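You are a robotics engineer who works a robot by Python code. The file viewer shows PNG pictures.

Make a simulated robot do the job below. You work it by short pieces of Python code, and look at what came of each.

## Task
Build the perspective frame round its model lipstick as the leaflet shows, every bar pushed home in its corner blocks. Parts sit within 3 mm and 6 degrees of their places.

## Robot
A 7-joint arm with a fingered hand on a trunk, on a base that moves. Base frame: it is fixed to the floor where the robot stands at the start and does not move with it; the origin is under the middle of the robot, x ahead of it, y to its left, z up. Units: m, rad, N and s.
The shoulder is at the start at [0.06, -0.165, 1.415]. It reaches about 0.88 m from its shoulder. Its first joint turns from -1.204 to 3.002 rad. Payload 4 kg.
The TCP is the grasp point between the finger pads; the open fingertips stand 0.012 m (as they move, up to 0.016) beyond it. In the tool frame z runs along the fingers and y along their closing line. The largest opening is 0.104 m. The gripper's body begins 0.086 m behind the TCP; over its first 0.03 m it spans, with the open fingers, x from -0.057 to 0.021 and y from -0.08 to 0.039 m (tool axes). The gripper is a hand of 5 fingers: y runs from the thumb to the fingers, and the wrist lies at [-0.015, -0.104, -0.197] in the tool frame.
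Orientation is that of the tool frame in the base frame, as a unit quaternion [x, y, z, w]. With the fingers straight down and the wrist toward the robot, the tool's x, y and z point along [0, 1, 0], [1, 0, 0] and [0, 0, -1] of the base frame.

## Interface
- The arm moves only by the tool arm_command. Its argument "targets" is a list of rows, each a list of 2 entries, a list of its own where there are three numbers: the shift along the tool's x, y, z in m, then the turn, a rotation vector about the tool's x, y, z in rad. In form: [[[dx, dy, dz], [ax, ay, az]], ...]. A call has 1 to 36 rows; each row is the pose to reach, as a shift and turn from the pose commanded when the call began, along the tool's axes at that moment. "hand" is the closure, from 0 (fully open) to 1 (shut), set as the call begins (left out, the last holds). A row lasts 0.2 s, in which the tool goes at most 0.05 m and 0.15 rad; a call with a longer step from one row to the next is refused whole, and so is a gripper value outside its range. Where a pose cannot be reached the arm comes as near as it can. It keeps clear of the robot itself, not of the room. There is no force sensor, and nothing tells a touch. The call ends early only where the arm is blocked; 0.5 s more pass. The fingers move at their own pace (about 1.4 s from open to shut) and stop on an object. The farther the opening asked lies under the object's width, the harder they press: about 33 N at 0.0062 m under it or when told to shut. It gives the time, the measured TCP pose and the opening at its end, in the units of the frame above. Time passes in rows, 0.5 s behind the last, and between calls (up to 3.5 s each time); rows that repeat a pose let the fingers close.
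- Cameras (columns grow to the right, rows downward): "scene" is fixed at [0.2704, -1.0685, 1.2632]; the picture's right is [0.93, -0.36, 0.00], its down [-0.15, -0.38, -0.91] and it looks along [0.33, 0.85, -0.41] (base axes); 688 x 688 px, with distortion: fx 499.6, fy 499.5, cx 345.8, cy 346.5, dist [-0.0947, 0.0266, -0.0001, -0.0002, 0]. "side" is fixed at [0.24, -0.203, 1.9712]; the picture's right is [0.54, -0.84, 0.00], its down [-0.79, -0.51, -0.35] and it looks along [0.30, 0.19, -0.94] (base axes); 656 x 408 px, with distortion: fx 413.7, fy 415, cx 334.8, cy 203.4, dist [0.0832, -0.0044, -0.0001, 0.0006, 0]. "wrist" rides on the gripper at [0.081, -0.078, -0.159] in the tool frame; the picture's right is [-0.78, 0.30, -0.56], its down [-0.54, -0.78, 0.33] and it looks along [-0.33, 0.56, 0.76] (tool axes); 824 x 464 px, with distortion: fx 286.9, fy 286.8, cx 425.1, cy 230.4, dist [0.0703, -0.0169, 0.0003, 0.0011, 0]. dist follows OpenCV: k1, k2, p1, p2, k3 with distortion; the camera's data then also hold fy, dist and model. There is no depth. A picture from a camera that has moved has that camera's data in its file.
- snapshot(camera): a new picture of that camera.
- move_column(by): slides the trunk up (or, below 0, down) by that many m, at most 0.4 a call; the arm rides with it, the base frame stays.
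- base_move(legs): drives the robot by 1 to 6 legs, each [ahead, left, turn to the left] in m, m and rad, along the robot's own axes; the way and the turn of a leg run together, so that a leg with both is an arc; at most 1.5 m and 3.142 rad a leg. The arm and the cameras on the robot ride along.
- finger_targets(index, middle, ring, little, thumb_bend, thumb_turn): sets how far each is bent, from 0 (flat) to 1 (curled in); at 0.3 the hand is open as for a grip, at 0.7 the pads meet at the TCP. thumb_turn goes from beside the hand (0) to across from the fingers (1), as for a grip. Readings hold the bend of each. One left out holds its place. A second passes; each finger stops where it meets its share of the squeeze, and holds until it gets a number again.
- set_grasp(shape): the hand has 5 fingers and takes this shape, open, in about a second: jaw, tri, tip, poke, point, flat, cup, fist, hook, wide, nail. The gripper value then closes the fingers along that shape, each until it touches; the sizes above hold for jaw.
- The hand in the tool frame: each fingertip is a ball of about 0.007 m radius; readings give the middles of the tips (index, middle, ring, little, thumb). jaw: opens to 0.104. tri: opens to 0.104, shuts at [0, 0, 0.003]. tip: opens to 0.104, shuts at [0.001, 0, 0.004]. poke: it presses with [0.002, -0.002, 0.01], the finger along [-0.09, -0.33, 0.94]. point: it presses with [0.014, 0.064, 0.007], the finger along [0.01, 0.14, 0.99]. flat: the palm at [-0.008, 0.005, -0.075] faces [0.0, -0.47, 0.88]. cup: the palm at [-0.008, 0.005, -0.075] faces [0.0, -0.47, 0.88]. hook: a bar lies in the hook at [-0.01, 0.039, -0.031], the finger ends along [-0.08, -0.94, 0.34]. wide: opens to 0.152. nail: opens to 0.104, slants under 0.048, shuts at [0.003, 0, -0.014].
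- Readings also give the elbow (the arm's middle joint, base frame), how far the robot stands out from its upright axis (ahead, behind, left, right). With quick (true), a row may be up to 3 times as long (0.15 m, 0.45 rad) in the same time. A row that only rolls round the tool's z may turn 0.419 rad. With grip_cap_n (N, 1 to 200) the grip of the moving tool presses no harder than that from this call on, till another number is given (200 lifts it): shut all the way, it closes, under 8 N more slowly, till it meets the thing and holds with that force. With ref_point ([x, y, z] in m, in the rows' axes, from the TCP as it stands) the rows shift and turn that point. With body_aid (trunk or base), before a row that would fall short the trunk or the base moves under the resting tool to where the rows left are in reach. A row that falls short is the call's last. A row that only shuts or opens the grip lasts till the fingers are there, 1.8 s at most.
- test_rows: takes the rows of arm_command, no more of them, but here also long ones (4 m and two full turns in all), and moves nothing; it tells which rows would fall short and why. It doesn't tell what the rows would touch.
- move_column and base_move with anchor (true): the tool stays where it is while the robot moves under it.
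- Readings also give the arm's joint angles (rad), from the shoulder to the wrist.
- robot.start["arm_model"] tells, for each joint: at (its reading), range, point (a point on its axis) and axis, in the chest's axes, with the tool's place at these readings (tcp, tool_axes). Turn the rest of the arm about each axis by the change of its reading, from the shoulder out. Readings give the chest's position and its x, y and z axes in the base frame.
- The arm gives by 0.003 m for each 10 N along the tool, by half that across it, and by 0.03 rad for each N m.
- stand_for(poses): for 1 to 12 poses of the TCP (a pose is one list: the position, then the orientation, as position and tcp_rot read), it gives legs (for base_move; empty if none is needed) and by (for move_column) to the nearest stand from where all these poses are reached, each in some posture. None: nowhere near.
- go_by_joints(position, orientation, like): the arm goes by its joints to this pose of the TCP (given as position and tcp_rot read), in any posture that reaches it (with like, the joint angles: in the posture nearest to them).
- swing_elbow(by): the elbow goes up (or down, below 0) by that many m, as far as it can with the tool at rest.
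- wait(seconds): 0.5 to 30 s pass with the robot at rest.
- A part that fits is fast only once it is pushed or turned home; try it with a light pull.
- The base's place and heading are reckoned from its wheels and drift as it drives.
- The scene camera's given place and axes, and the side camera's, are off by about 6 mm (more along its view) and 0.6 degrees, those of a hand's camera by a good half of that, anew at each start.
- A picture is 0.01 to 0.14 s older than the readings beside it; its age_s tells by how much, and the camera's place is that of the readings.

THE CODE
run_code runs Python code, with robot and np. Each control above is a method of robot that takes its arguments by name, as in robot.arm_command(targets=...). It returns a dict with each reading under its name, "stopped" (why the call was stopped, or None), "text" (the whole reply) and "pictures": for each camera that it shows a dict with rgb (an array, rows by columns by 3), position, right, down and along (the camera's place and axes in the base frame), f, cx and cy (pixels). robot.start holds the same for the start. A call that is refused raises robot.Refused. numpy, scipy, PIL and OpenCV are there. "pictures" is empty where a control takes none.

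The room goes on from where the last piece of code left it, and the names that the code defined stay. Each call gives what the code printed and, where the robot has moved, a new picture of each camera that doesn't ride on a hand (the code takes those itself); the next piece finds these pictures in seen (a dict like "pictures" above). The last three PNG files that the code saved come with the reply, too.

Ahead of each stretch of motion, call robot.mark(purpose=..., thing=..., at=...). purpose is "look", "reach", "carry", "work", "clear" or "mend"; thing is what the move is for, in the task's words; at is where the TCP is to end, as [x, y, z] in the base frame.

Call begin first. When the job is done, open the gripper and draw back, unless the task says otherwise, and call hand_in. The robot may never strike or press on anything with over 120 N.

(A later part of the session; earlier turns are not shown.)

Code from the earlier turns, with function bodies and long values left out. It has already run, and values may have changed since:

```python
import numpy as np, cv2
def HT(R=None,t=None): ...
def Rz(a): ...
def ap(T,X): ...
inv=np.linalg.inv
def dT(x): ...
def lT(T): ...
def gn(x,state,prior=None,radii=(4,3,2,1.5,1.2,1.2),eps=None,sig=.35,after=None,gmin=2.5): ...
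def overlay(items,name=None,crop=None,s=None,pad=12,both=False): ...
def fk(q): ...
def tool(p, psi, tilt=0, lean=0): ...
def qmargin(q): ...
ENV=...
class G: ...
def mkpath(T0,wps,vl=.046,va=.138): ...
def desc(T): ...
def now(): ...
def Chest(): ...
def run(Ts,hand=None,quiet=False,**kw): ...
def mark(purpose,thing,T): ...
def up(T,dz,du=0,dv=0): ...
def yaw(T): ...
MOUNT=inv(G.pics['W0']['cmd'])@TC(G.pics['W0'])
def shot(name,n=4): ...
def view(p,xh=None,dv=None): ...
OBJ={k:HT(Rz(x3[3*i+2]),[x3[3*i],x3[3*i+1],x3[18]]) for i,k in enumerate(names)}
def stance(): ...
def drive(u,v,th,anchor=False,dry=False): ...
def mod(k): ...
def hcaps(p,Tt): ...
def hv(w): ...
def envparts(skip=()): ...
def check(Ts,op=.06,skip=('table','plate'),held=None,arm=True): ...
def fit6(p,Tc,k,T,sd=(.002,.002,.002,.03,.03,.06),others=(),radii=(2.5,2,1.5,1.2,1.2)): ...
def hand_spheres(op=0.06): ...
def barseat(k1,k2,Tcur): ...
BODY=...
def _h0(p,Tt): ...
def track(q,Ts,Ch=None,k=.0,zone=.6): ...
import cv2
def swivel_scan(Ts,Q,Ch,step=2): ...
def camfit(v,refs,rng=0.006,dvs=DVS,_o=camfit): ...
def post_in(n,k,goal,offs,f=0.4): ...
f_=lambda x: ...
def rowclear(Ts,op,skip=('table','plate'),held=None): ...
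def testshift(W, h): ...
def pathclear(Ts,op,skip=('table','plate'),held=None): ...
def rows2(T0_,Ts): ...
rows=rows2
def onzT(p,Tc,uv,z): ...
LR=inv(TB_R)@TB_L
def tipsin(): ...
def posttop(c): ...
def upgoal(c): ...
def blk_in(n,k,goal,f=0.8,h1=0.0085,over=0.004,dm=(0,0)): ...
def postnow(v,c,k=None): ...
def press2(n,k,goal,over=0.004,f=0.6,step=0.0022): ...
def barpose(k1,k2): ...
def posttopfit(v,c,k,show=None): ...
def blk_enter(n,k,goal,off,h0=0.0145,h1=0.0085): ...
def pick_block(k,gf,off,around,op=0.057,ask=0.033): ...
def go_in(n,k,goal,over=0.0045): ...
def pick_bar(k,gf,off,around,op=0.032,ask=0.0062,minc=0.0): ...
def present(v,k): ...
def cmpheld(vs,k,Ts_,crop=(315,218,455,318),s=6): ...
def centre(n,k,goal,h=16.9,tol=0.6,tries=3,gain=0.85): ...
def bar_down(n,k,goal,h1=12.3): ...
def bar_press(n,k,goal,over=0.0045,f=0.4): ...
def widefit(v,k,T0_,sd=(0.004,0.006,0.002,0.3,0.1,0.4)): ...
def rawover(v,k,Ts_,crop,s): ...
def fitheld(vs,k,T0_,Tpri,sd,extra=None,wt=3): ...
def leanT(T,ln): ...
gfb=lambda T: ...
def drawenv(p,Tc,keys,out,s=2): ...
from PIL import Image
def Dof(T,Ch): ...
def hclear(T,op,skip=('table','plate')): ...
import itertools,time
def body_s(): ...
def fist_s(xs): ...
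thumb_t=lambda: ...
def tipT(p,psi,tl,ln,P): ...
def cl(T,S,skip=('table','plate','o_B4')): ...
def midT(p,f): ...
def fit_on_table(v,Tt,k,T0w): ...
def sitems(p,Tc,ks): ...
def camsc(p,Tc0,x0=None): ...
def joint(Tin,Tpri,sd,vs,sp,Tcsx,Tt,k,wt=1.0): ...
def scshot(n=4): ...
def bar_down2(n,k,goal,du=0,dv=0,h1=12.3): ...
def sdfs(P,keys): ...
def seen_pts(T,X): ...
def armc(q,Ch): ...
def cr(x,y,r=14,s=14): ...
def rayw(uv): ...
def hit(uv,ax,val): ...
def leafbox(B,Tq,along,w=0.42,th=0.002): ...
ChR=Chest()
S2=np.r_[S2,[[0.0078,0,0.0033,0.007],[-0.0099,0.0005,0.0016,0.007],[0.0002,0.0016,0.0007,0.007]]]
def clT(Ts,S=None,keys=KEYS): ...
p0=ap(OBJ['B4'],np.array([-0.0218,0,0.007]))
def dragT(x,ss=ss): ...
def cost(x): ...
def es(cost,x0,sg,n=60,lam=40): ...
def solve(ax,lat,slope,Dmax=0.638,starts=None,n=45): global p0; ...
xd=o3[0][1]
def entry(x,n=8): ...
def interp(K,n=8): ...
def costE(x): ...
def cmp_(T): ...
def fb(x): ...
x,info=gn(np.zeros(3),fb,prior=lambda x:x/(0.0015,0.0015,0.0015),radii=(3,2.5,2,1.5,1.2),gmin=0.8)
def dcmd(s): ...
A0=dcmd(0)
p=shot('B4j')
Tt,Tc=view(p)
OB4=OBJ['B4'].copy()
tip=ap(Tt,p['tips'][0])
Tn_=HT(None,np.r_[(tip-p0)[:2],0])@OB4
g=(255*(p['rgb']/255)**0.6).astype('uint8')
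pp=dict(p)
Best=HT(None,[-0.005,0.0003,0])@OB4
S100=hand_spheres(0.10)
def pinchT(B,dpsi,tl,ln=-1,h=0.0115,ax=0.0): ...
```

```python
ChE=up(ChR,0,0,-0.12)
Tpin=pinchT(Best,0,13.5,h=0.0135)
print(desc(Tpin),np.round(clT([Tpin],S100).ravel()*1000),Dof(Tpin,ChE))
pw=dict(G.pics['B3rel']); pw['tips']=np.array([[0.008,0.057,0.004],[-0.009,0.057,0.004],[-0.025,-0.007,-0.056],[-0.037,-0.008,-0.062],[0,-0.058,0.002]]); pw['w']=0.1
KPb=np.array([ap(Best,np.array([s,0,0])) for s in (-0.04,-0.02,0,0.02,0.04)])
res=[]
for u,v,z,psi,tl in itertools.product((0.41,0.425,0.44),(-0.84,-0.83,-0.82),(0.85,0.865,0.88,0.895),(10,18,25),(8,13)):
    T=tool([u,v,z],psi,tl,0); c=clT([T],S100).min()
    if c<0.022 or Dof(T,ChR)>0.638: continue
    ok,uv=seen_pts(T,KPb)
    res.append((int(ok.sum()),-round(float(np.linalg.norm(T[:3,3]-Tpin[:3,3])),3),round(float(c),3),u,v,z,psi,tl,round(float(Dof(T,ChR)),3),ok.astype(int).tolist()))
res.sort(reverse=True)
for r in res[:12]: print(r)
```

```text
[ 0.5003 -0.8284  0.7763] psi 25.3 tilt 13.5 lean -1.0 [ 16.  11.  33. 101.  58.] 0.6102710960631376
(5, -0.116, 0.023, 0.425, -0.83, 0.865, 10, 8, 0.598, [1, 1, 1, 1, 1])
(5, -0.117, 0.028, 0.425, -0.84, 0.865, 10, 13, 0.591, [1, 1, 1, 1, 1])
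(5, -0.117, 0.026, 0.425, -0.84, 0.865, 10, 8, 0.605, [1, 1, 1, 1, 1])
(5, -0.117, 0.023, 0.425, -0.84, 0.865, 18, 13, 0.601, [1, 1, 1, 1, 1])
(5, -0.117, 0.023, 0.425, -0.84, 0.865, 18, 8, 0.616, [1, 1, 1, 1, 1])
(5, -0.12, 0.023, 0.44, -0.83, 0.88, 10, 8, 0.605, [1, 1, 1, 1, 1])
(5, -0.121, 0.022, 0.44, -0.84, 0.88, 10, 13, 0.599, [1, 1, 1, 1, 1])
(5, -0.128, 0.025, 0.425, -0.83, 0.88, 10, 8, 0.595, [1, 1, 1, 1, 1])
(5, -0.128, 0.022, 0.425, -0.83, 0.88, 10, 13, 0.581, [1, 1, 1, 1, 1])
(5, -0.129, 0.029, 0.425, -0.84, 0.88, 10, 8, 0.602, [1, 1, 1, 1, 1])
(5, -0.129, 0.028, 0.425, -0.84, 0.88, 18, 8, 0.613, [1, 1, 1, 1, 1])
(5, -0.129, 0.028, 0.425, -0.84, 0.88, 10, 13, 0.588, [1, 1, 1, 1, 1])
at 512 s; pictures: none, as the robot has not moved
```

```python
N=now(); H=tool([0.425,-0.84,0.868],12,12,0)
Sall=np.r_[S2,hand_spheres(0.05)[24:],S100[24:]]
def mid2(A,B,x,fs):
    X=x.reshape(len(fs),6); K=[A]
    for f,y in zip(fs,X):
        T=A.copy(); T[:3,:3]=(A@dT(np.r_[0,0,0,lT(inv(A)@B)[3:]*f])@dT(np.r_[0,0,0,np.radians(y[3:])]))[:3,:3]
        T[:3,3]=A[:3,3]+(B[:3,3]-A[:3,3])*f+y[:3]*0.001; K.append(T)
    return K+[B]
def optpath(A,B,S,fs,Ch,wp=0.004,wr=0.03,n=35,Dm=0.638,extra=None,skip0=0):
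    def cost(x):
        Ts=interp(mid2(A,B,x,fs))[skip0:]; c=clT(Ts,S).min(0)*1000; X=x.reshape(-1,6)
        return np.log(np.exp(-c).sum())+wp*(X[:,[0,2]]**2).sum()+wr*(X[:,3:]**2).sum()+max(0,max(Dof(T,Ch) for T in Ts[::3])-Dm)*500+(extra(Ts) if extra else 0)
    b=es(cost,np.zeros(6*len(fs)),[6,4,6,2,3,3]*len(fs),n=n,lam=30)
    K=mid2(A,B,b[1],fs); c=clT(interp(K),S); print(np.round(b[1].reshape(-1,6),1).tolist()); print(np.round(c.min(0)*1000).astype(int),c.argmin(0))
    return K
Kw=optpath(N,H,Sall,(0.35,),ChR,skip0=1)
Ke=optpath(H,up(Tpin,0.014),S100,(0.35,0.7),ChE)
```

```text
[[-6.1, 8.0, 4.9, -0.8, 2.8, 0.6]]
[ 7  8  8  7  7  8  8  8  8  9 11 14 17 21 24 28] [0 0 1 0 0 1 1 1 1 1 1 1 1 1 1 2]
[[-0.3, 8.7, 2.7, 0.4, 1.3, 0.2], [3.4, 1.3, -0.1, 0.5, 1.9, 0.6]]
[24 21 17 14 12 11 11 12 12 11  9  8  7  8  9 10 11 12 11 11 12 12 13 13] [1 1 1 1 1 1 1 1 1 0 0 0 0 1 0 1 0 1 1 1 1 0 0 1]
at 512 s; pictures: none, as the robot has not moved
```

```python
mark('mend','last blue bar',H)
Ts=mkpath(N,[(up(Kw[1],0,0.001,0.0005),0.015,0.35),(up(H,0,0.001,0.0005),0,0.6)])
print(np.round([(T[2,3]-N[2,3])*1000 for T in Ts],1),np.round(clT(Ts,Sall).min(0)*1000))
run(Ts,hand=hv(0.102))
p=shot('B4k'); Tt,Tc=view(p)
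print(np.round(p['tips'][[0,1,4]]*1000,1).tolist(),p['w'])
Tb4,it=fit6(p,Tc,'B4',Best,sd=(0.004,0.004,0.0002,0.001,0.001,0.1),radii=(4,3,2.5,2,1.5,1.2,1.2))
print(Tb4[:3,3],yaw(Tb4))
overlay(it,'b.png',s=5,pad=25,both=True)
drawenv(p,Tc,['leaf1','leaf2','leaf2base','green3','rack'],'a.png',s=1.5)
```

```text
[ 9.8 22.3 35.3 55.5 74.2 82.5] [ 8.  7.  8. 12. 22. 28.]
t513.5 [ 0.425  -0.8405  0.8675] psi 12.0 tilt 11.9 lean -0.1 | err mm [-1.  -1.  -0.5] deg [ 0.12 -0.13  0.  ] | w 0.0980 q [-0.56  0.78  1.76  1.02  0.77 -1.24 -0.86] elb [ 0.05 -0.65  1.  ] zc 1.190 
[[8.9, 57.0, 3.7], [-8.3, 57.9, 3.8], [0.1, -57.8, 1.6]] 0.098
  fit6 B4 [-1.42 -2.58  0.09] [ 0.   -0.02  1.6 ] sd [0.12 0.13 0.19] 293 275
[ 0.4992 -0.8316  0.7755] 26.663544494449805
at 513 s; pictures: scene, side, b.png, a.png
```

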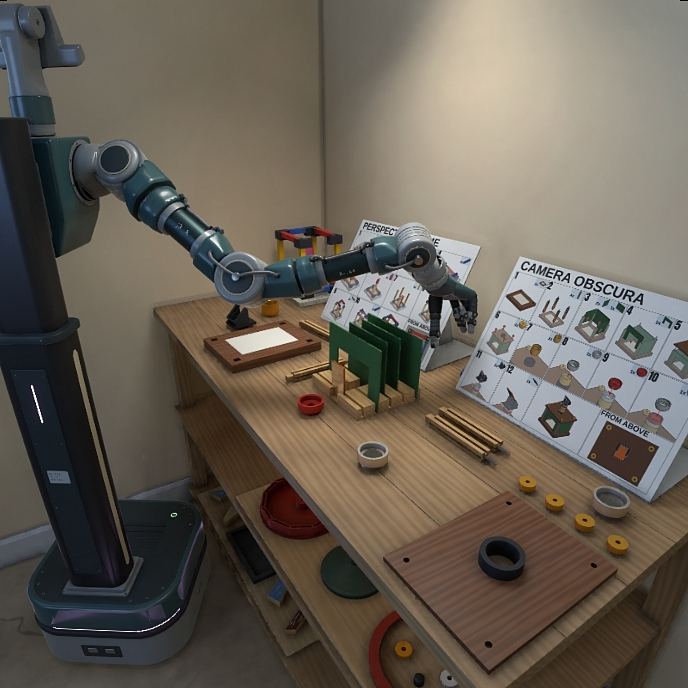

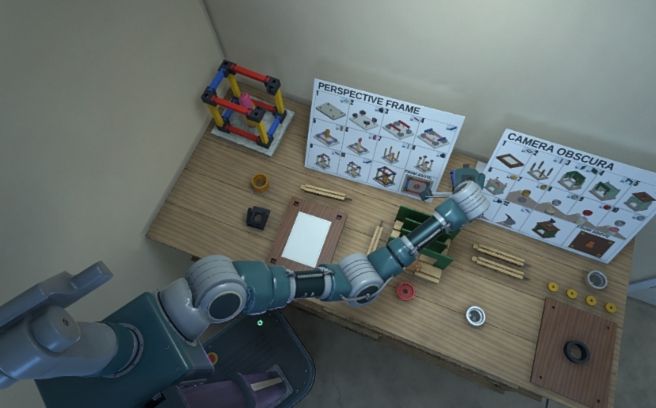

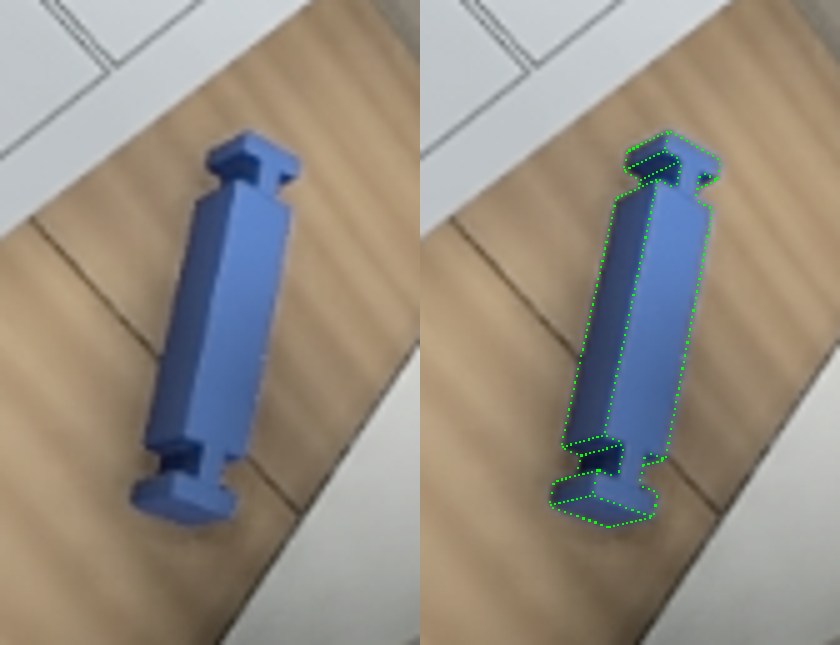

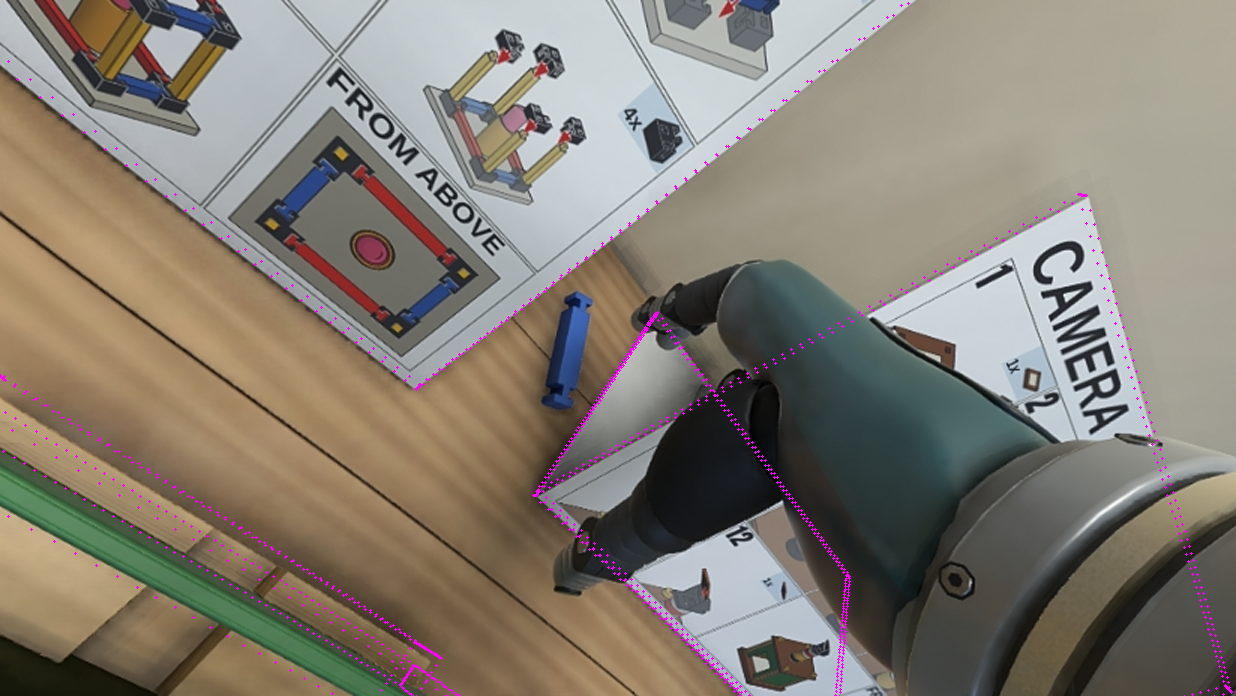

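```python
OBJ['B4']=Tb4.copy(); envparts(skip=('tip','case'))
ChR=Chest()
for dv in (-0.11,-0.13):
    q=G.q.copy(); cs=[]
    for s in np.linspace(0,1,9)[1:]:
        Ch=up(ChR,0,0,dv*s); q=track(q,[now()],Ch)[-1]; cs.append(armc(q,Ch)[0])
    Tpin=pinchT(OBJ['B4'],-1,14,h=0.0135)
    Q=track(q,interp([now(),up(Tpin,0.014),Tpin]),Ch)
    print(dv,np.round(q,2),min(cs),'pinch D %.3f'%Dof(Tpin,Ch),min(armc(x,Ch) for x in Q),np.round(Q[-1],2),round(min(qmargin(x) for x in Q),2),np.round(ap(Ch,fk(Q[-1])[1][3]),3),np.round(clT([Tpin],S100).ravel()*1000))
print(stance())
```

```text
-0.11 [-0.42  0.63  1.54  1.43  0.64 -1.34 -0.57] 0.073 pinch D 0.615 (0.027, 'green0') [-0.29  0.8   1.39  0.88  0.82 -1.03 -1.03] 0.71 [ 0.094 -0.718  0.973] [ 18.  10.  30. 100.  55.]
-0.13 [-0.4   0.61  1.5   1.48  0.62 -1.35 -0.53] 0.071 pinch D 0.605 (0.023, 'green0') [-0.28  0.76  1.35  0.95  0.79 -1.03 -0.96] 0.69 [ 0.088 -0.734  0.964] [ 18.  10.  30. 100.  55.]
(np.float64(-0.2634978600901534), np.float64(-0.38619165990407545), np.float64(58.31357823856216))
at 513 s; pictures: none, as the robot has not moved
```

```python
mark('reach','last blue bar',now())
u0,v0,th0=stance()
r=drive(u0,v0-0.11,th0,anchor=True)
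p=shot('B4l'); Tt,Tc=view(p)
Tb4,it=fit6(p,Tc,'B4',OBJ['B4'],sd=(0.006,0.006,0.0002,0.001,0.001,0.1),radii=(5,4,3,2.5,2,1.5,1.2,1.2))
overlay(it,'b.png',s=5,pad=25,both=True)
drawenv(p,Tc,['leaf1','leaf2','leaf2base','green3','rack'],'a.png',s=1.5)
```

```text
leg [-0.094 -0.058  0.   ]
stance [-0.265 -0.496 58.316] [0.0727, -0.0452, 1.236]
t516.4 [ 0.4228 -0.8396  0.868 ] psi 11.9 tilt 12.1 lean -0.1 | err mm [0. 0. 0.] deg [0. 0. 0.] | w 0.0980 q [-0.41  0.63  1.55  1.43  0.64 -1.34 -0.58] elb [ 0.03 -0.73  0.95] zc 1.190 
  fit6 B4 [-0.94 -0.47  0.13] [ 0.01 -0.02 -0.02] sd [0.11 0.13 0.19] 289 271
at 516 s; pictures: scene, side, b.png, a.png
```

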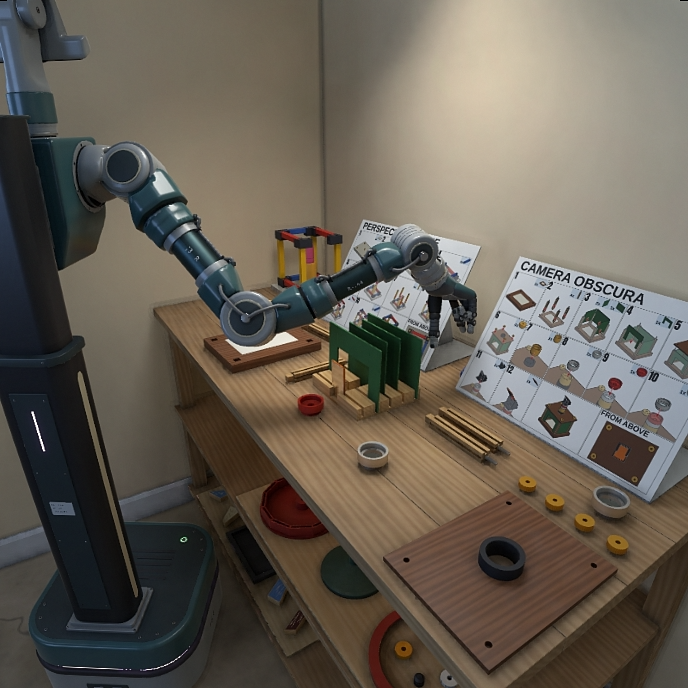

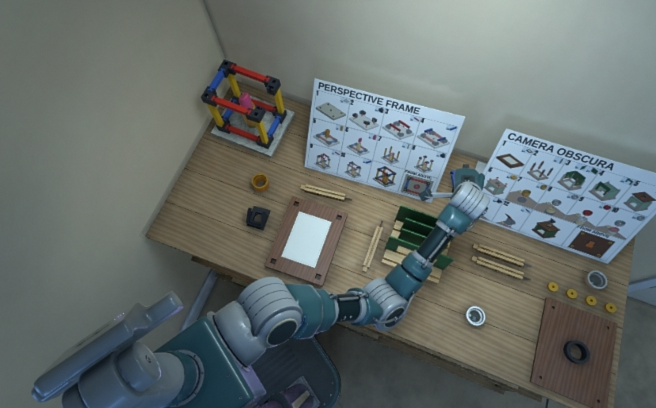

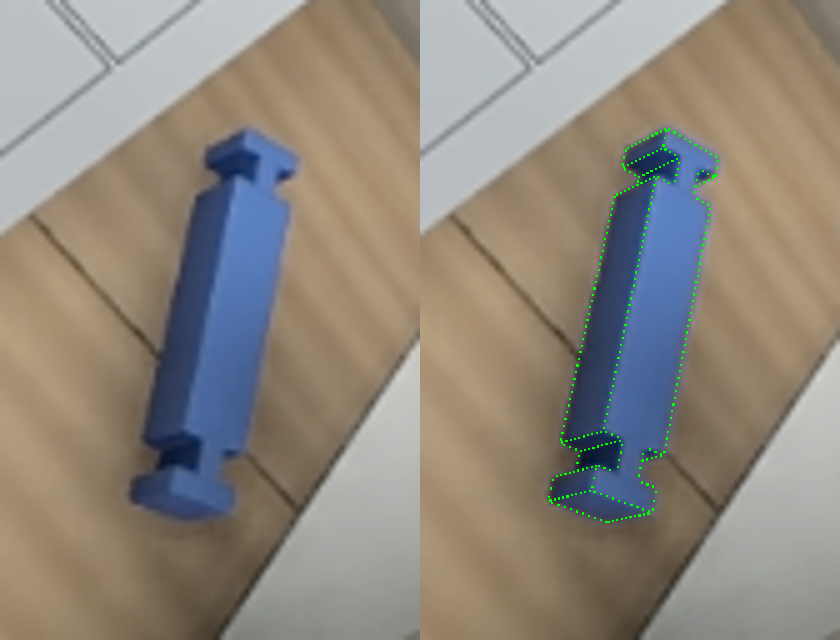

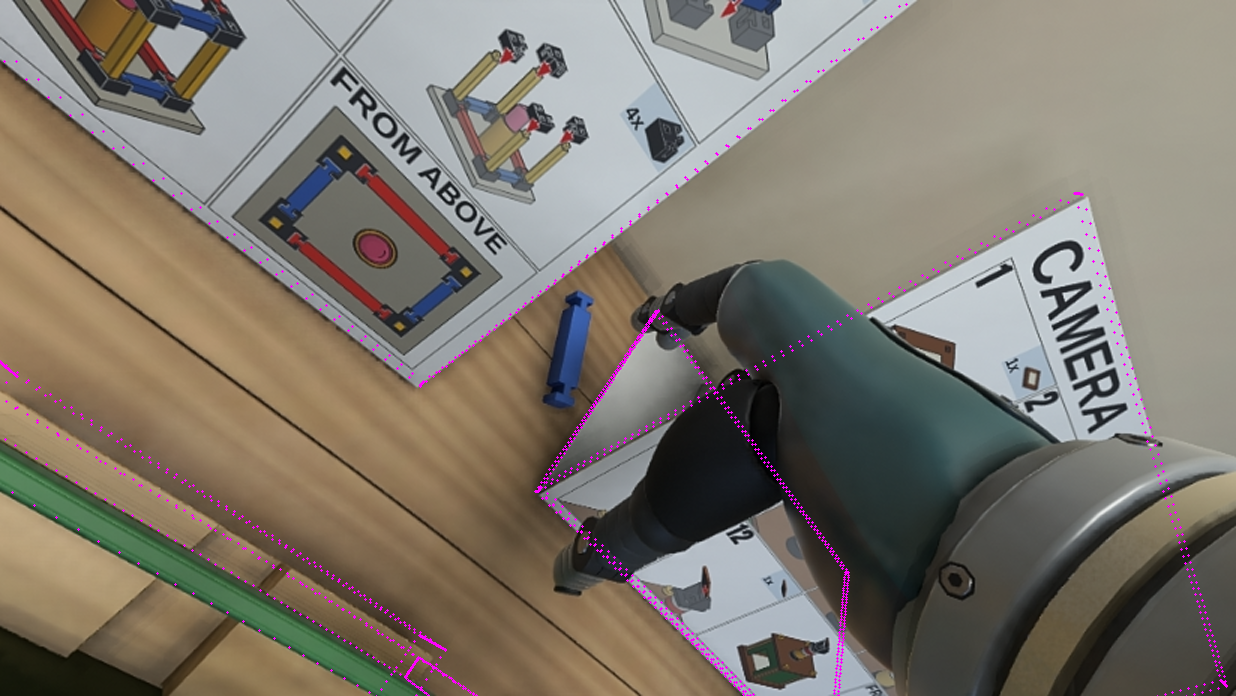

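```python
G.TB=G.TB@HT(None,[-0.00094,-0.00047,0]); TB_E=G.TB.copy()
ChE=Chest(); N=now()
Tpin=pinchT(OBJ['B4'],-1,14,h=0.0135)
Ke=optpath(N,up(Tpin,0.010),S100,(0.35,0.7),ChE,n=45)
Ts=mkpath(N,[(Ke[1],0.015,0.6),(Ke[2],0.012,0.35),(Ke[3],0,0.25)])
c=clT(Ts,S100); print(np.round(c.min(0)*1000).astype(int),c.argmin(0))
check(Ts,0.1,('table','plate'))
print(robot.test_rows(targets=rows(N,Ts))['text'])
```

```text
[[-1.3, 9.4, 2.9, -0.4, 1.6, 0.4], [4.4, 2.4, -0.6, -0.3, 1.8, 0.3]]
[26 22 19 16 14 12 12 13 12 11  9  8  7  8  9 10 11 11 11 10 11 11 12 11] [1 1 1 1 1 1 1 1 1 1 0 0 1 1 0 1 1 1 1 1 1 1 1 1]
[19 11 10  7  9 11 11 11] [1 1 0 1 0 1 1 1]
  rows 8 hand [('leaf2', 0.007), ('leaf1', 0.007), ('o_B4', 0.009)] arm [('green0', 0.03)] marg 0.69 D 0.53..0.612 q2max 0.80 q6max -1.05 qend [-0.3  0.8  1.4  0.9  0.8 -1.1 -1. ]
every row is in reach
fingertips at the last pose, as now bent (base frame): [[0.935, -0.167, 0.781], [0.946, -0.18, 0.785], [0.896, -0.222, 0.846], [0.901, -0.23, 0.854], [0.85, -0.246, 0.783]]
at 516 s; pictures: scene, side
```

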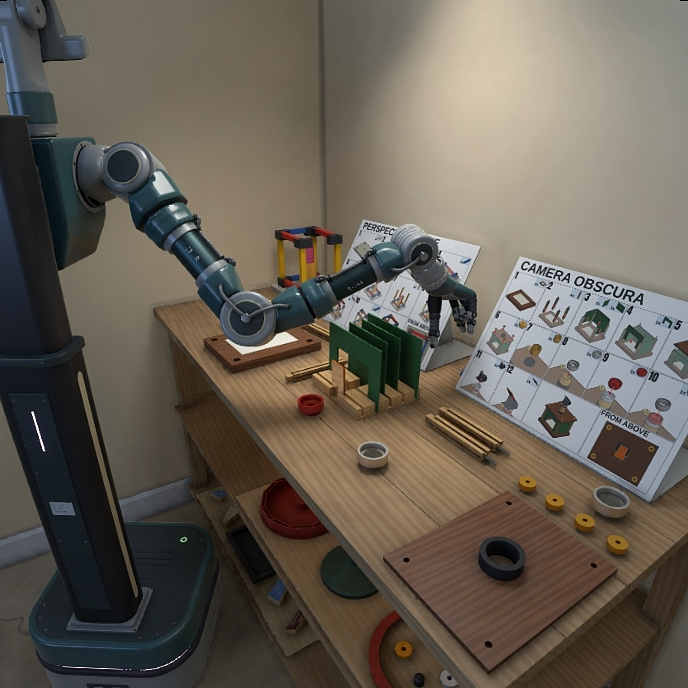

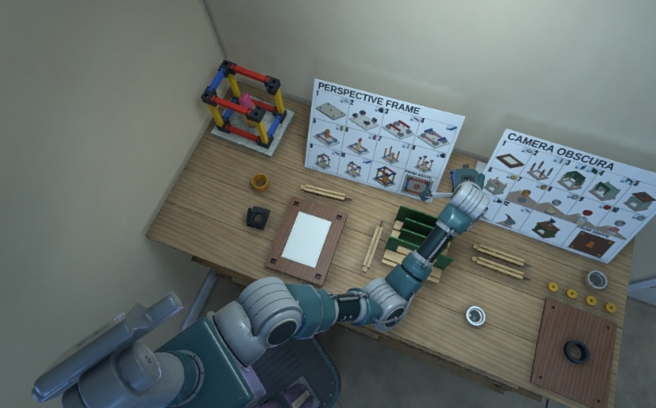

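```python
mark('reach','last blue bar',Tpin)
run([up(T,0.0003,0.0008,0.0005) for T in Ts+[Ts[-1]]])
p=shot('B4m'); Tt,Tc=view(p)
def leafmask(p,Tc):
    T,h=ENV['leaf1']
    X=np.array([[sx*h[0],sy*h[1],0] for sx,sy in ((-1,-1),(-1,1),(1,1),(1,-1))])
    # rasterise by ray test
    yy,xx=np.mgrid[0:464,0:824]
    xn=cv2.undistortPoints(np.c_[xx.ravel(),yy.ravel()].astype(float)[:,None],np.array([[p['f'],0,p['cx']],[0,p['fy'],p['cy']],[0,0,1]]),np.array(p['dist']))[:,0]
    M=inv(T)@Tc; d=np.c_[xn,np.ones(len(xn))]@M[:3,:3].T; s=-M[2,3]/d[:,2]; P=M[:3,3]+d*s[:,None]
    return ((s>0)&(abs(P[:,0])<h[0]+0.003)&(abs(P[:,1])<h[1]+0.003)).reshape(464,824)
def fitB4(p,Tc,Tt,T_,sd=(0.002,0.002,0.001)):
    M_=BODY|leafmask(p,Tc)
    fb=lambda x:[dict(p=p,Tc=Tc,m=mod('B4'),T=HT(None,x[:3])@T_,caps=hcaps(p,Tt),mask=M_,others=())]
    x,info=gn(np.zeros(3),fb,prior=lambda x:x/np.array(sd),radii=(4,3,2.5,2,1.5,1.2),gmin=0.8)
    print(np.round(x*1000,2),info); return HT(None,x)@T_,fb(x)
Tb,it=fitB4(p,Tc,Tt,OBJ['B4'])
print(np.round(ap(inv(Tb)@Tt,p['tips'][[0,1,4]])*1000,1).tolist(),np.round(clT([Tt],S100).ravel()*1000))
overlay(it,'a.png',crop=(320,170,500,420),s=4,both=True)
```

```text
t518.4 [ 0.5001 -0.8329  0.7854] psi 26.0 tilt 14.0 lean -1.1 | err mm [ 0.5 -2.4 -1.2] deg [ 0.09 -0.14  0.1 ] | w 0.0980 q [-0.3   0.8   1.4   0.89  0.81 -1.05 -1.02] elb [ 0.09 -0.72  0.98] zc 1.189 
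[ 1.01 -0.87 -0.46] {'n': 289, 'N': 313, 'inl': 265, 'med': 0.122, 'sd': array([0.0002, 0.0001, 0.0002])}
[[56.8, 7.4, 4.5], [57.4, -9.3, 8.5], [-58.2, 0.8, 6.6]] [ 18.   9.  37. 101.  60.]
at 518 s; pictures: scene, side, a.png
```

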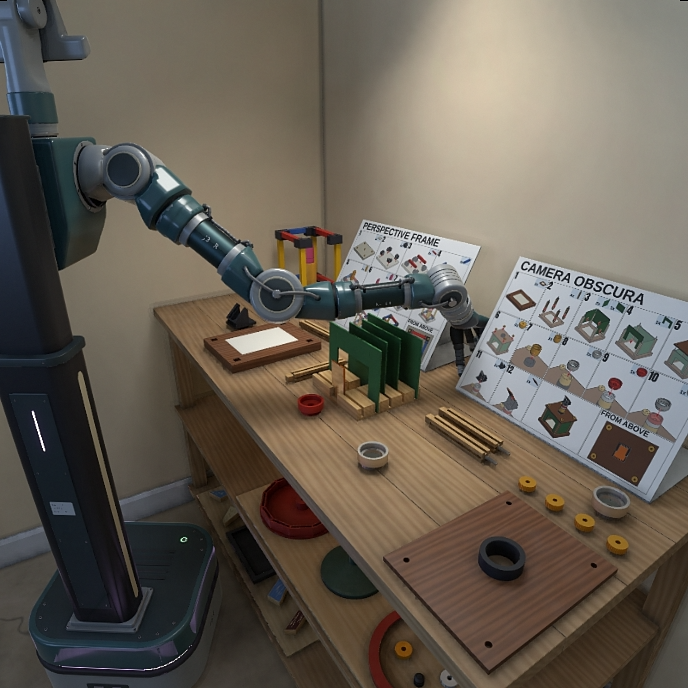

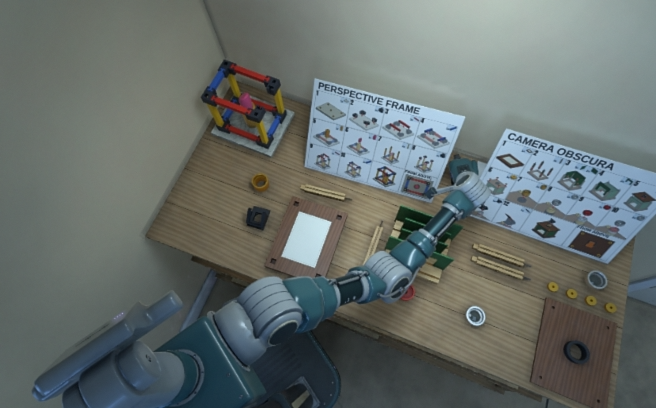

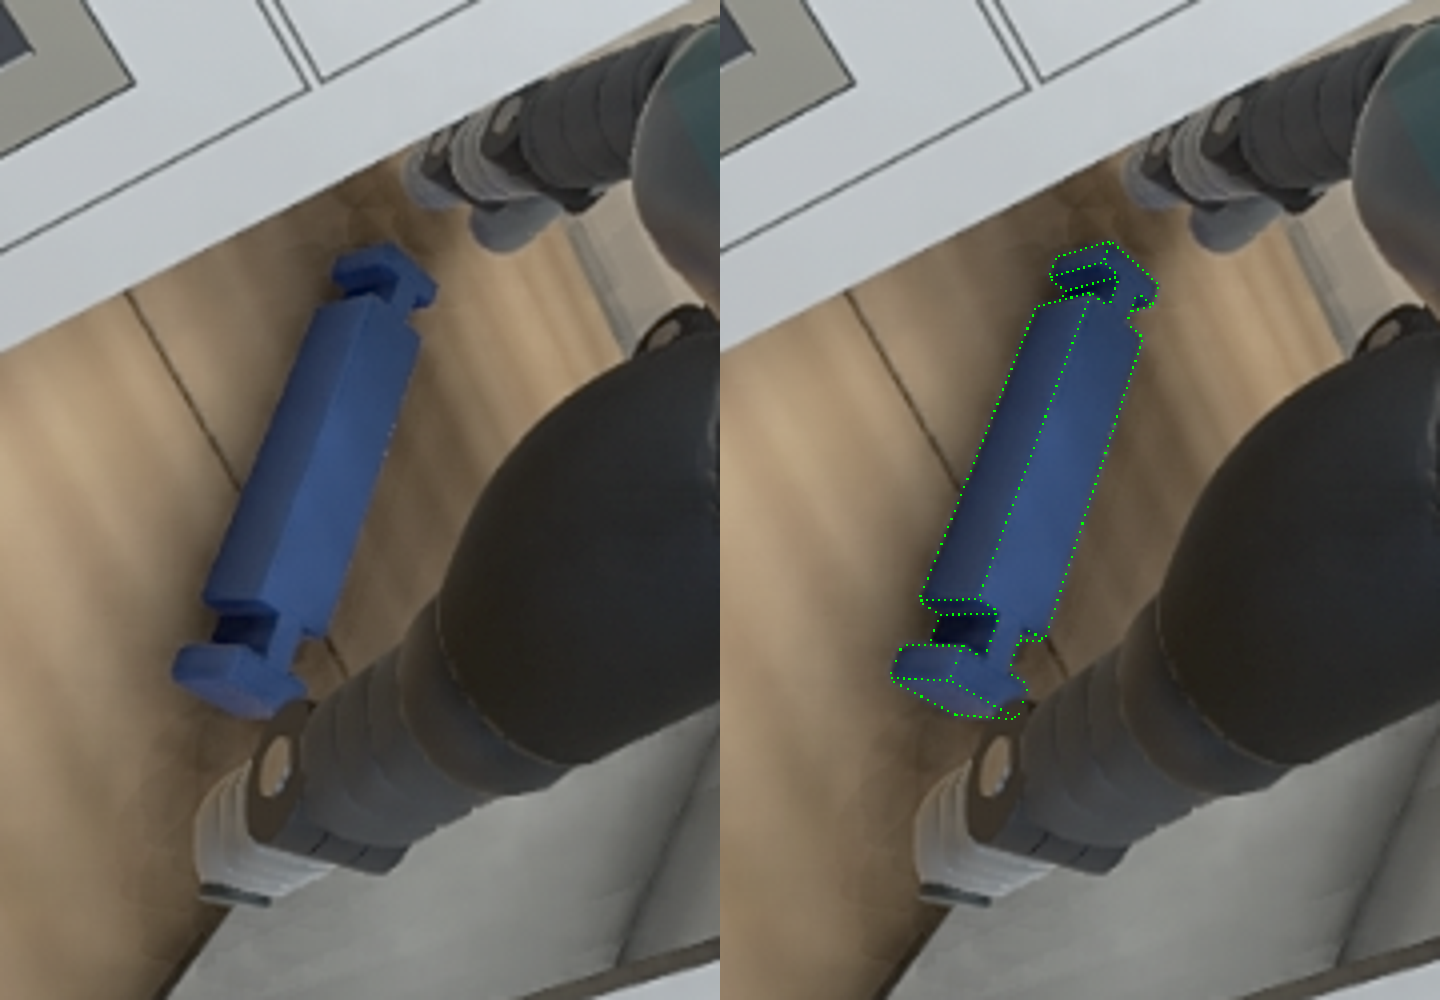

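```python
N=now(); OBJ['B4']=Tb.copy()
c=HT(None,N[:3,3]); A=up(c@HT(Rz(0.7))@inv(c)@N,-0.0079,0.0005,0.0002)
run([up(A,0.004),up(A,0.001),A])
p=shot('B4g'); Tt,Tc=view(p)
Tb,it=fitB4(p,Tc,Tt,OBJ['B4'])
print(np.round(ap(inv(Tb)@Tt,p['tips'][[0,1,4]])*1000,1).tolist(),np.round(clT([Tt],S100).ravel()*1000))
overlay(it,'a.png',crop=(320,170,500,420),s=3,both=True)
```

```text
t519.2 [ 0.5004 -0.8306  0.7782] psi 26.5 tilt 13.8 lean -1.0 | err mm [ 0.3 -0.4 -0.5] deg [ 0.19  0.08 -0.15] | w 0.0980 q [-0.29  0.81  1.4   0.86  0.82 -1.03 -1.05] elb [ 0.09 -0.72  0.98] zc 1.189 
[-0.19  1.39  0.48] {'n': 288, 'N': 312, 'inl': 243, 'med': 0.13, 'sd': array([0.0002, 0.0001, 0.0002])}
[[57.6, 8.1, -3.0], [58.3, -8.6, 1.0], [-57.3, 0.4, -0.9]] [ 18.  10.  31. 101.  57.]
at 519 s; pictures: scene, side, a.png
```

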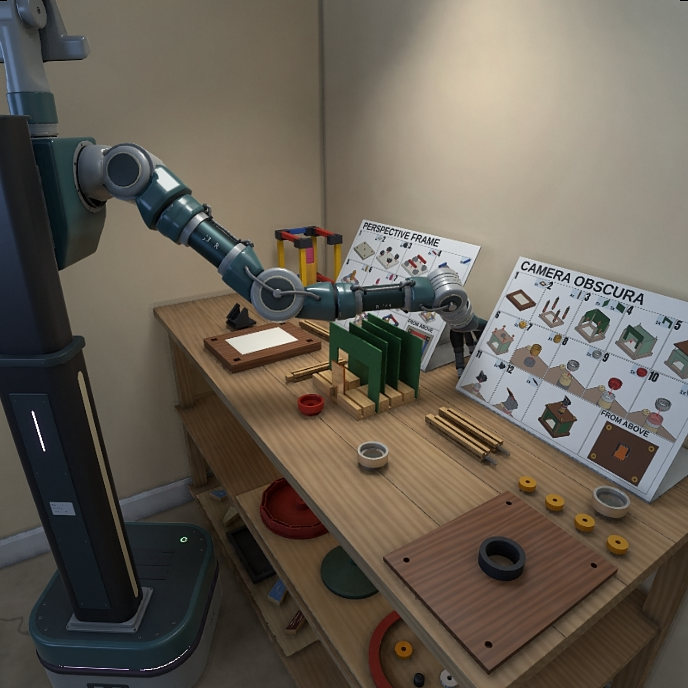

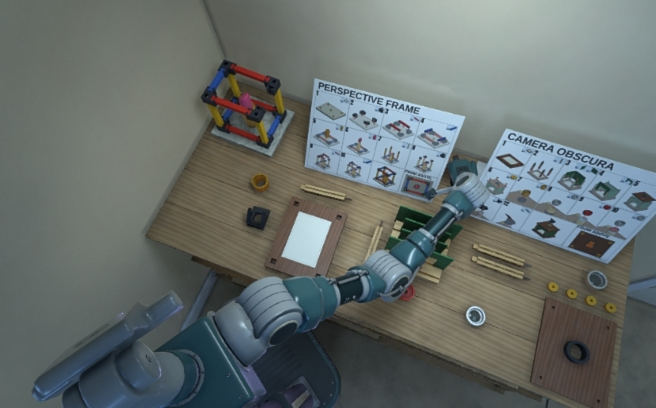

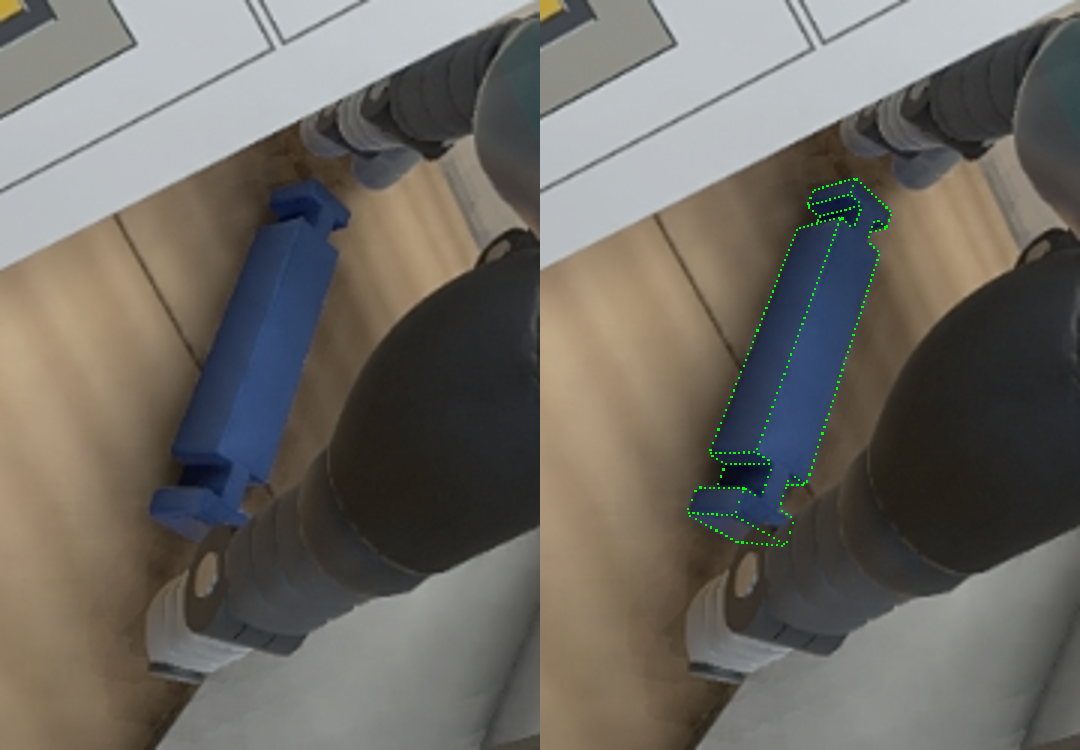

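```python
Tg4=Tt.copy(); Tb_table=Tb.copy()
A=up(now(),-0.0008)
run([A,A],hand=hv(0.072),grip_cap_n=14)
p=shot('B4c'); Tt,Tc=view(p)
print(np.round(p['tips'][[0,1,4]]*1000,1).tolist(),p['w'])
G.Tpri=inv(Tt)@Tb_table
Image.fromarray((255*(p['rgb']/255)**0.7).astype('uint8')).crop((320,170,500,420)).resize((900,1250),Image.BICUBIC).save('b.png')
overlay([dict(p=p,Tc=MOUNT@dT(G.xh),m=mod('B4'),T=G.Tpri,caps=_h0(p,np.eye(4)),mask=BODY,others=())],'a.png',crop=(320,170,500,420),s=4)
```

```text
t520.7 [ 0.5003 -0.8312  0.7764] psi 26.5 tilt 13.8 lean -1.0 | err mm [ 0.1 -0.9 -1.5] deg [ 0.19  0.08 -0.15] | w 0.0700 q [-0.29  0.81  1.4   0.85  0.82 -1.03 -1.05] elb [ 0.1  -0.71  0.98] zc 1.189 
[[10.6, 51.0, 2.5], [-9.6, 36.0, 2.8], [-1.5, -42.0, 2.9]] 0.07
at 521 s; pictures: scene, side, b.png, a.png
```

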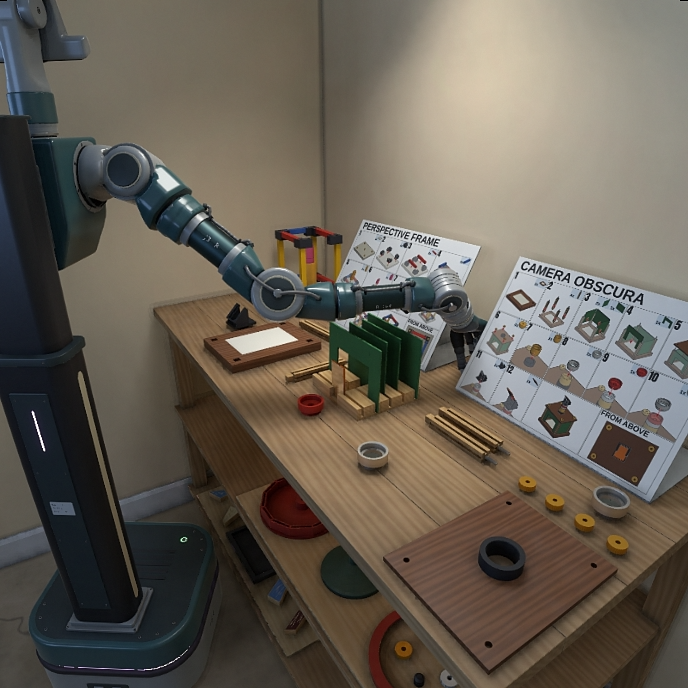

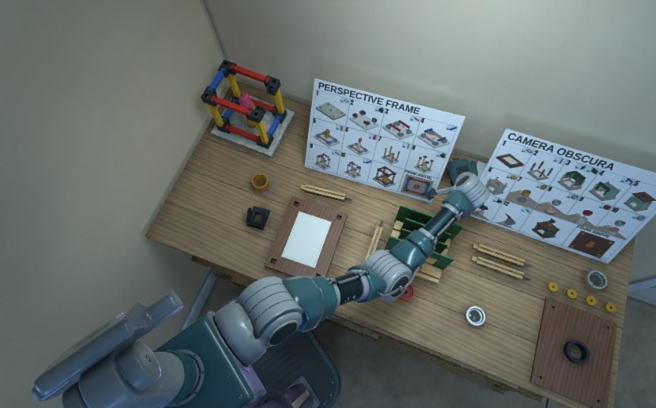

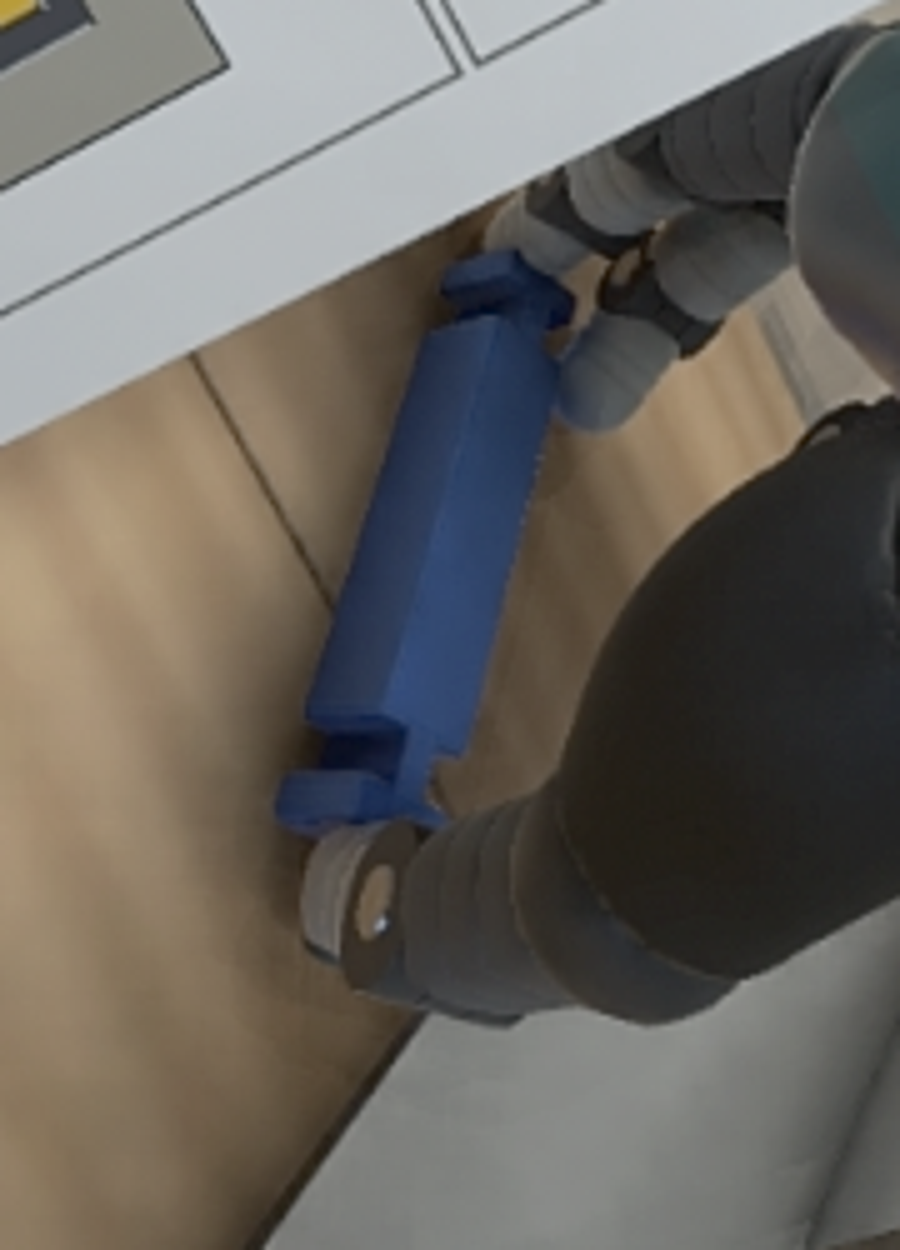

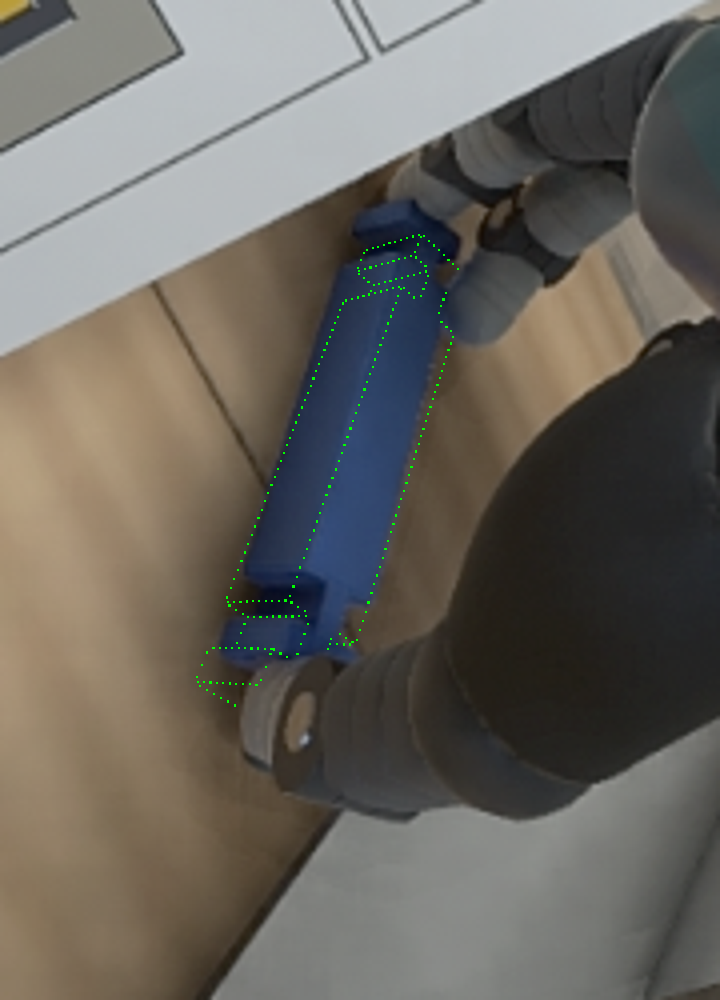

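```python
def bluemask(p,dil=2):
    im=p['rgb'].astype(float); b=(im[...,2]-im[...,0]>0.32*im[...,2])&(im[...,2]>25)
    return b
def fingermask(p):
    mk=np.zeros((464,824),np.uint8)
    P=np.array([[300,825],[400,818],[450,818],[560,770],[900,770],[900,1100],[290,1100]])/5+[320,170]
    cv2.fillPoly(mk,[P.round().astype(np.int32)],1)
    cv2.circle(mk,(int(600/5+320),int(385/5+170)),12,1,-1)
    return mk>0
FM=fingermask(p)
def fitB4h(vs,T0_,Tpri,sd,quiet=False,others=(),extra=None):
    Tcw=MOUNT@dT(G.xh)
    base=[dict(p=G.pics[v],Tc=Tcw,m=mod('B4'),caps=[],mask=(BODY|FM) if extra is None else (BODY|FM|extra),others=others) for v in vs]
    f=lambda x:[dict(b,T=Tpri@dT(x)) for b in base]
    x,info=gn(lT(inv(Tpri)@T0_),f,prior=lambda x:x/np.array(sd),radii=(3,2.5,2,1.5,1.2,1.2),gmin=1.0)
    if not quiet: print(vs,np.round(x[:3]*1000,2),np.round(np.degrees(x[3:]),2),'sd',np.round(info['sd'][:3]*1000,2),np.round(np.degrees(info['sd'][3:]),2),info['inl'],info['N'])
    G.ih=info
    return Tpri@dT(x),f(x)
best=None
for yz in (2,4,6):
  for rx in (-10,0,10):
    T_,it=fitB4h(['B4c'],G.Tpri@dT([0.006,0.002,0,np.radians(rx),0,np.radians(yz)]),G.Tpri,(0.01,0.01,0.003,0.3,0.1,0.2),quiet=True)
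    if best is None or G.ih['inl']>best[0]: best=(G.ih['inl'],T_)
G.Tio,it=fitB4h(['B4c'],best[1],G.Tpri,(0.01,0.01,0.003,0.3,0.1,0.2))
print(tipsin())
overlay(it,'a.png',crop=(350,200,460,360),s=6,both=True)
```

```text
['B4c'] [5.64 1.88 0.4 ] [0.3  0.11 4.72] sd [0.27 0.42 0.53] [0.54 0.4  0.34] 221 274
[[46.4, 3.6, -3.6], [29.7, -14.7, 0.8], [-47.3, -0.3, -3.0]]
at 521 s; pictures: a.png
```

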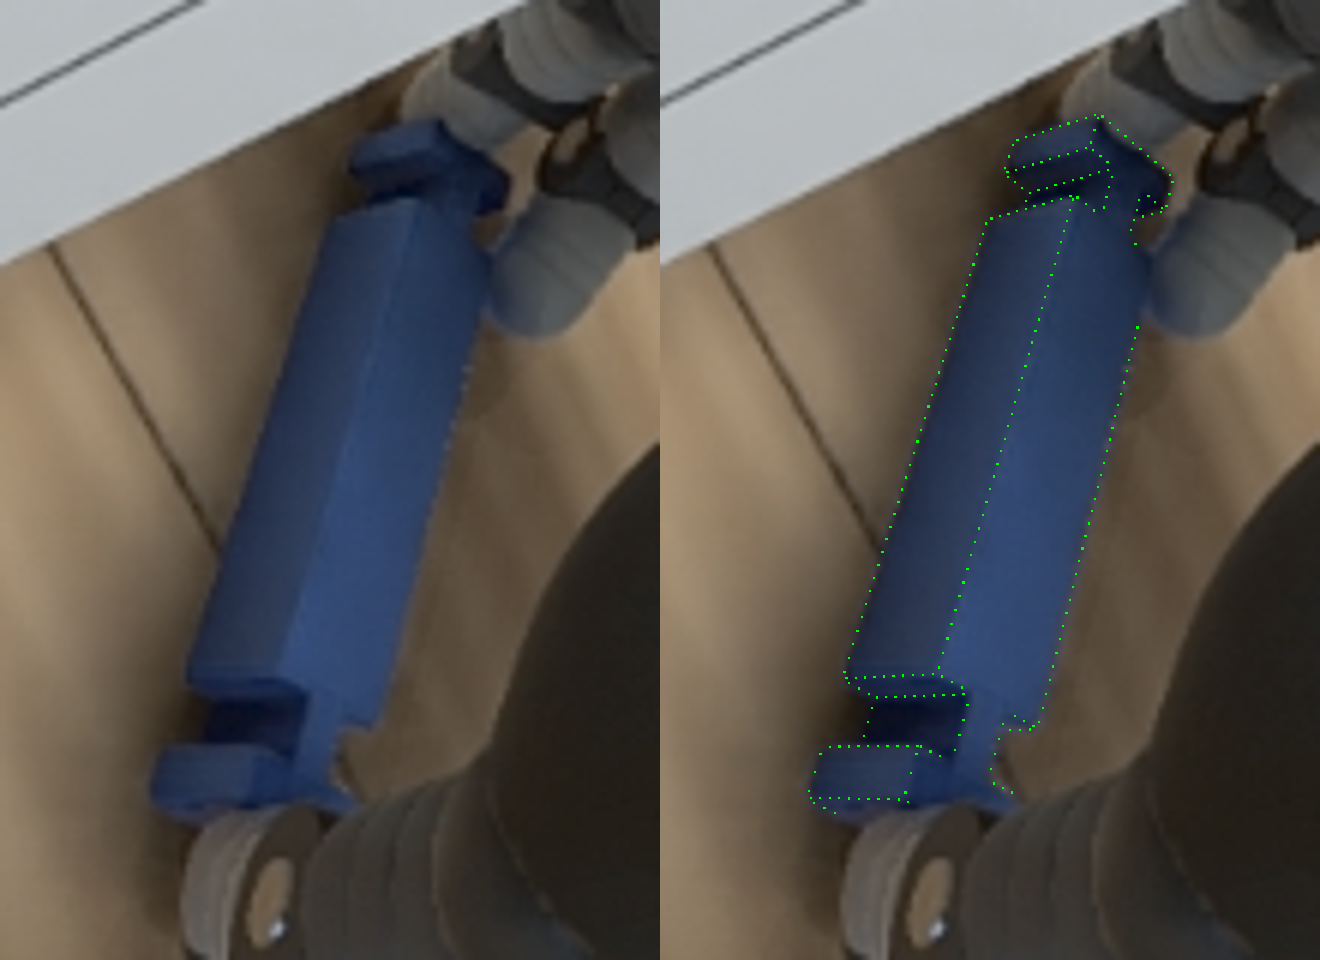

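```python
G.Tpri=G.Tio.copy()
gR=barseat('b7','b3',tool([0,0,0],0,14)@G.Tio)
mark('carry','last blue bar',LR@up(gR,0.024)@inv(G.Tio))
N=now()
run([up(N,0.002),up(N,0.006),up(N,0.011)])
p=shot('B4n')
print(np.round(p['tips'][[0,1,4]]*1000,1).tolist(),p['w'])
G.Tio,it=fitB4h(['B4n'],G.Tio,G.Tpri,(0.003,0.003,0.002,0.3,0.05,0.1))
print(tipsin())
overlay(it,'a.png',crop=(350,200,460,360),s=6,both=True)
```

```text
t521.8 [ 0.5011 -0.8304  0.7881] psi 26.4 tilt 13.9 lean -1.0 | err mm [ 0.9 -0.2 -0.8] deg [ 0.13 -0.02 -0.24] | w 0.0713 q [-0.3   0.81  1.4   0.89  0.82 -1.06 -1.02] elb [ 0.09 -0.71  0.98] zc 1.189 
[[8.5, 50.0, 3.2], [-9.2, 37.6, 3.8], [-0.6, -42.6, 3.4]] 0.0713
['B4n'] [-1.51 -0.11 -0.28] [ 0.13 -0.38 -0.95] sd [0.21 0.41 0.48] [0.55 0.37 0.31] 214 270
[[46.7, 2.4, -3.8], [33.1, -14.0, -0.2], [-46.4, -0.2, -3.1]]
at 522 s; pictures: scene, side, a.png
```

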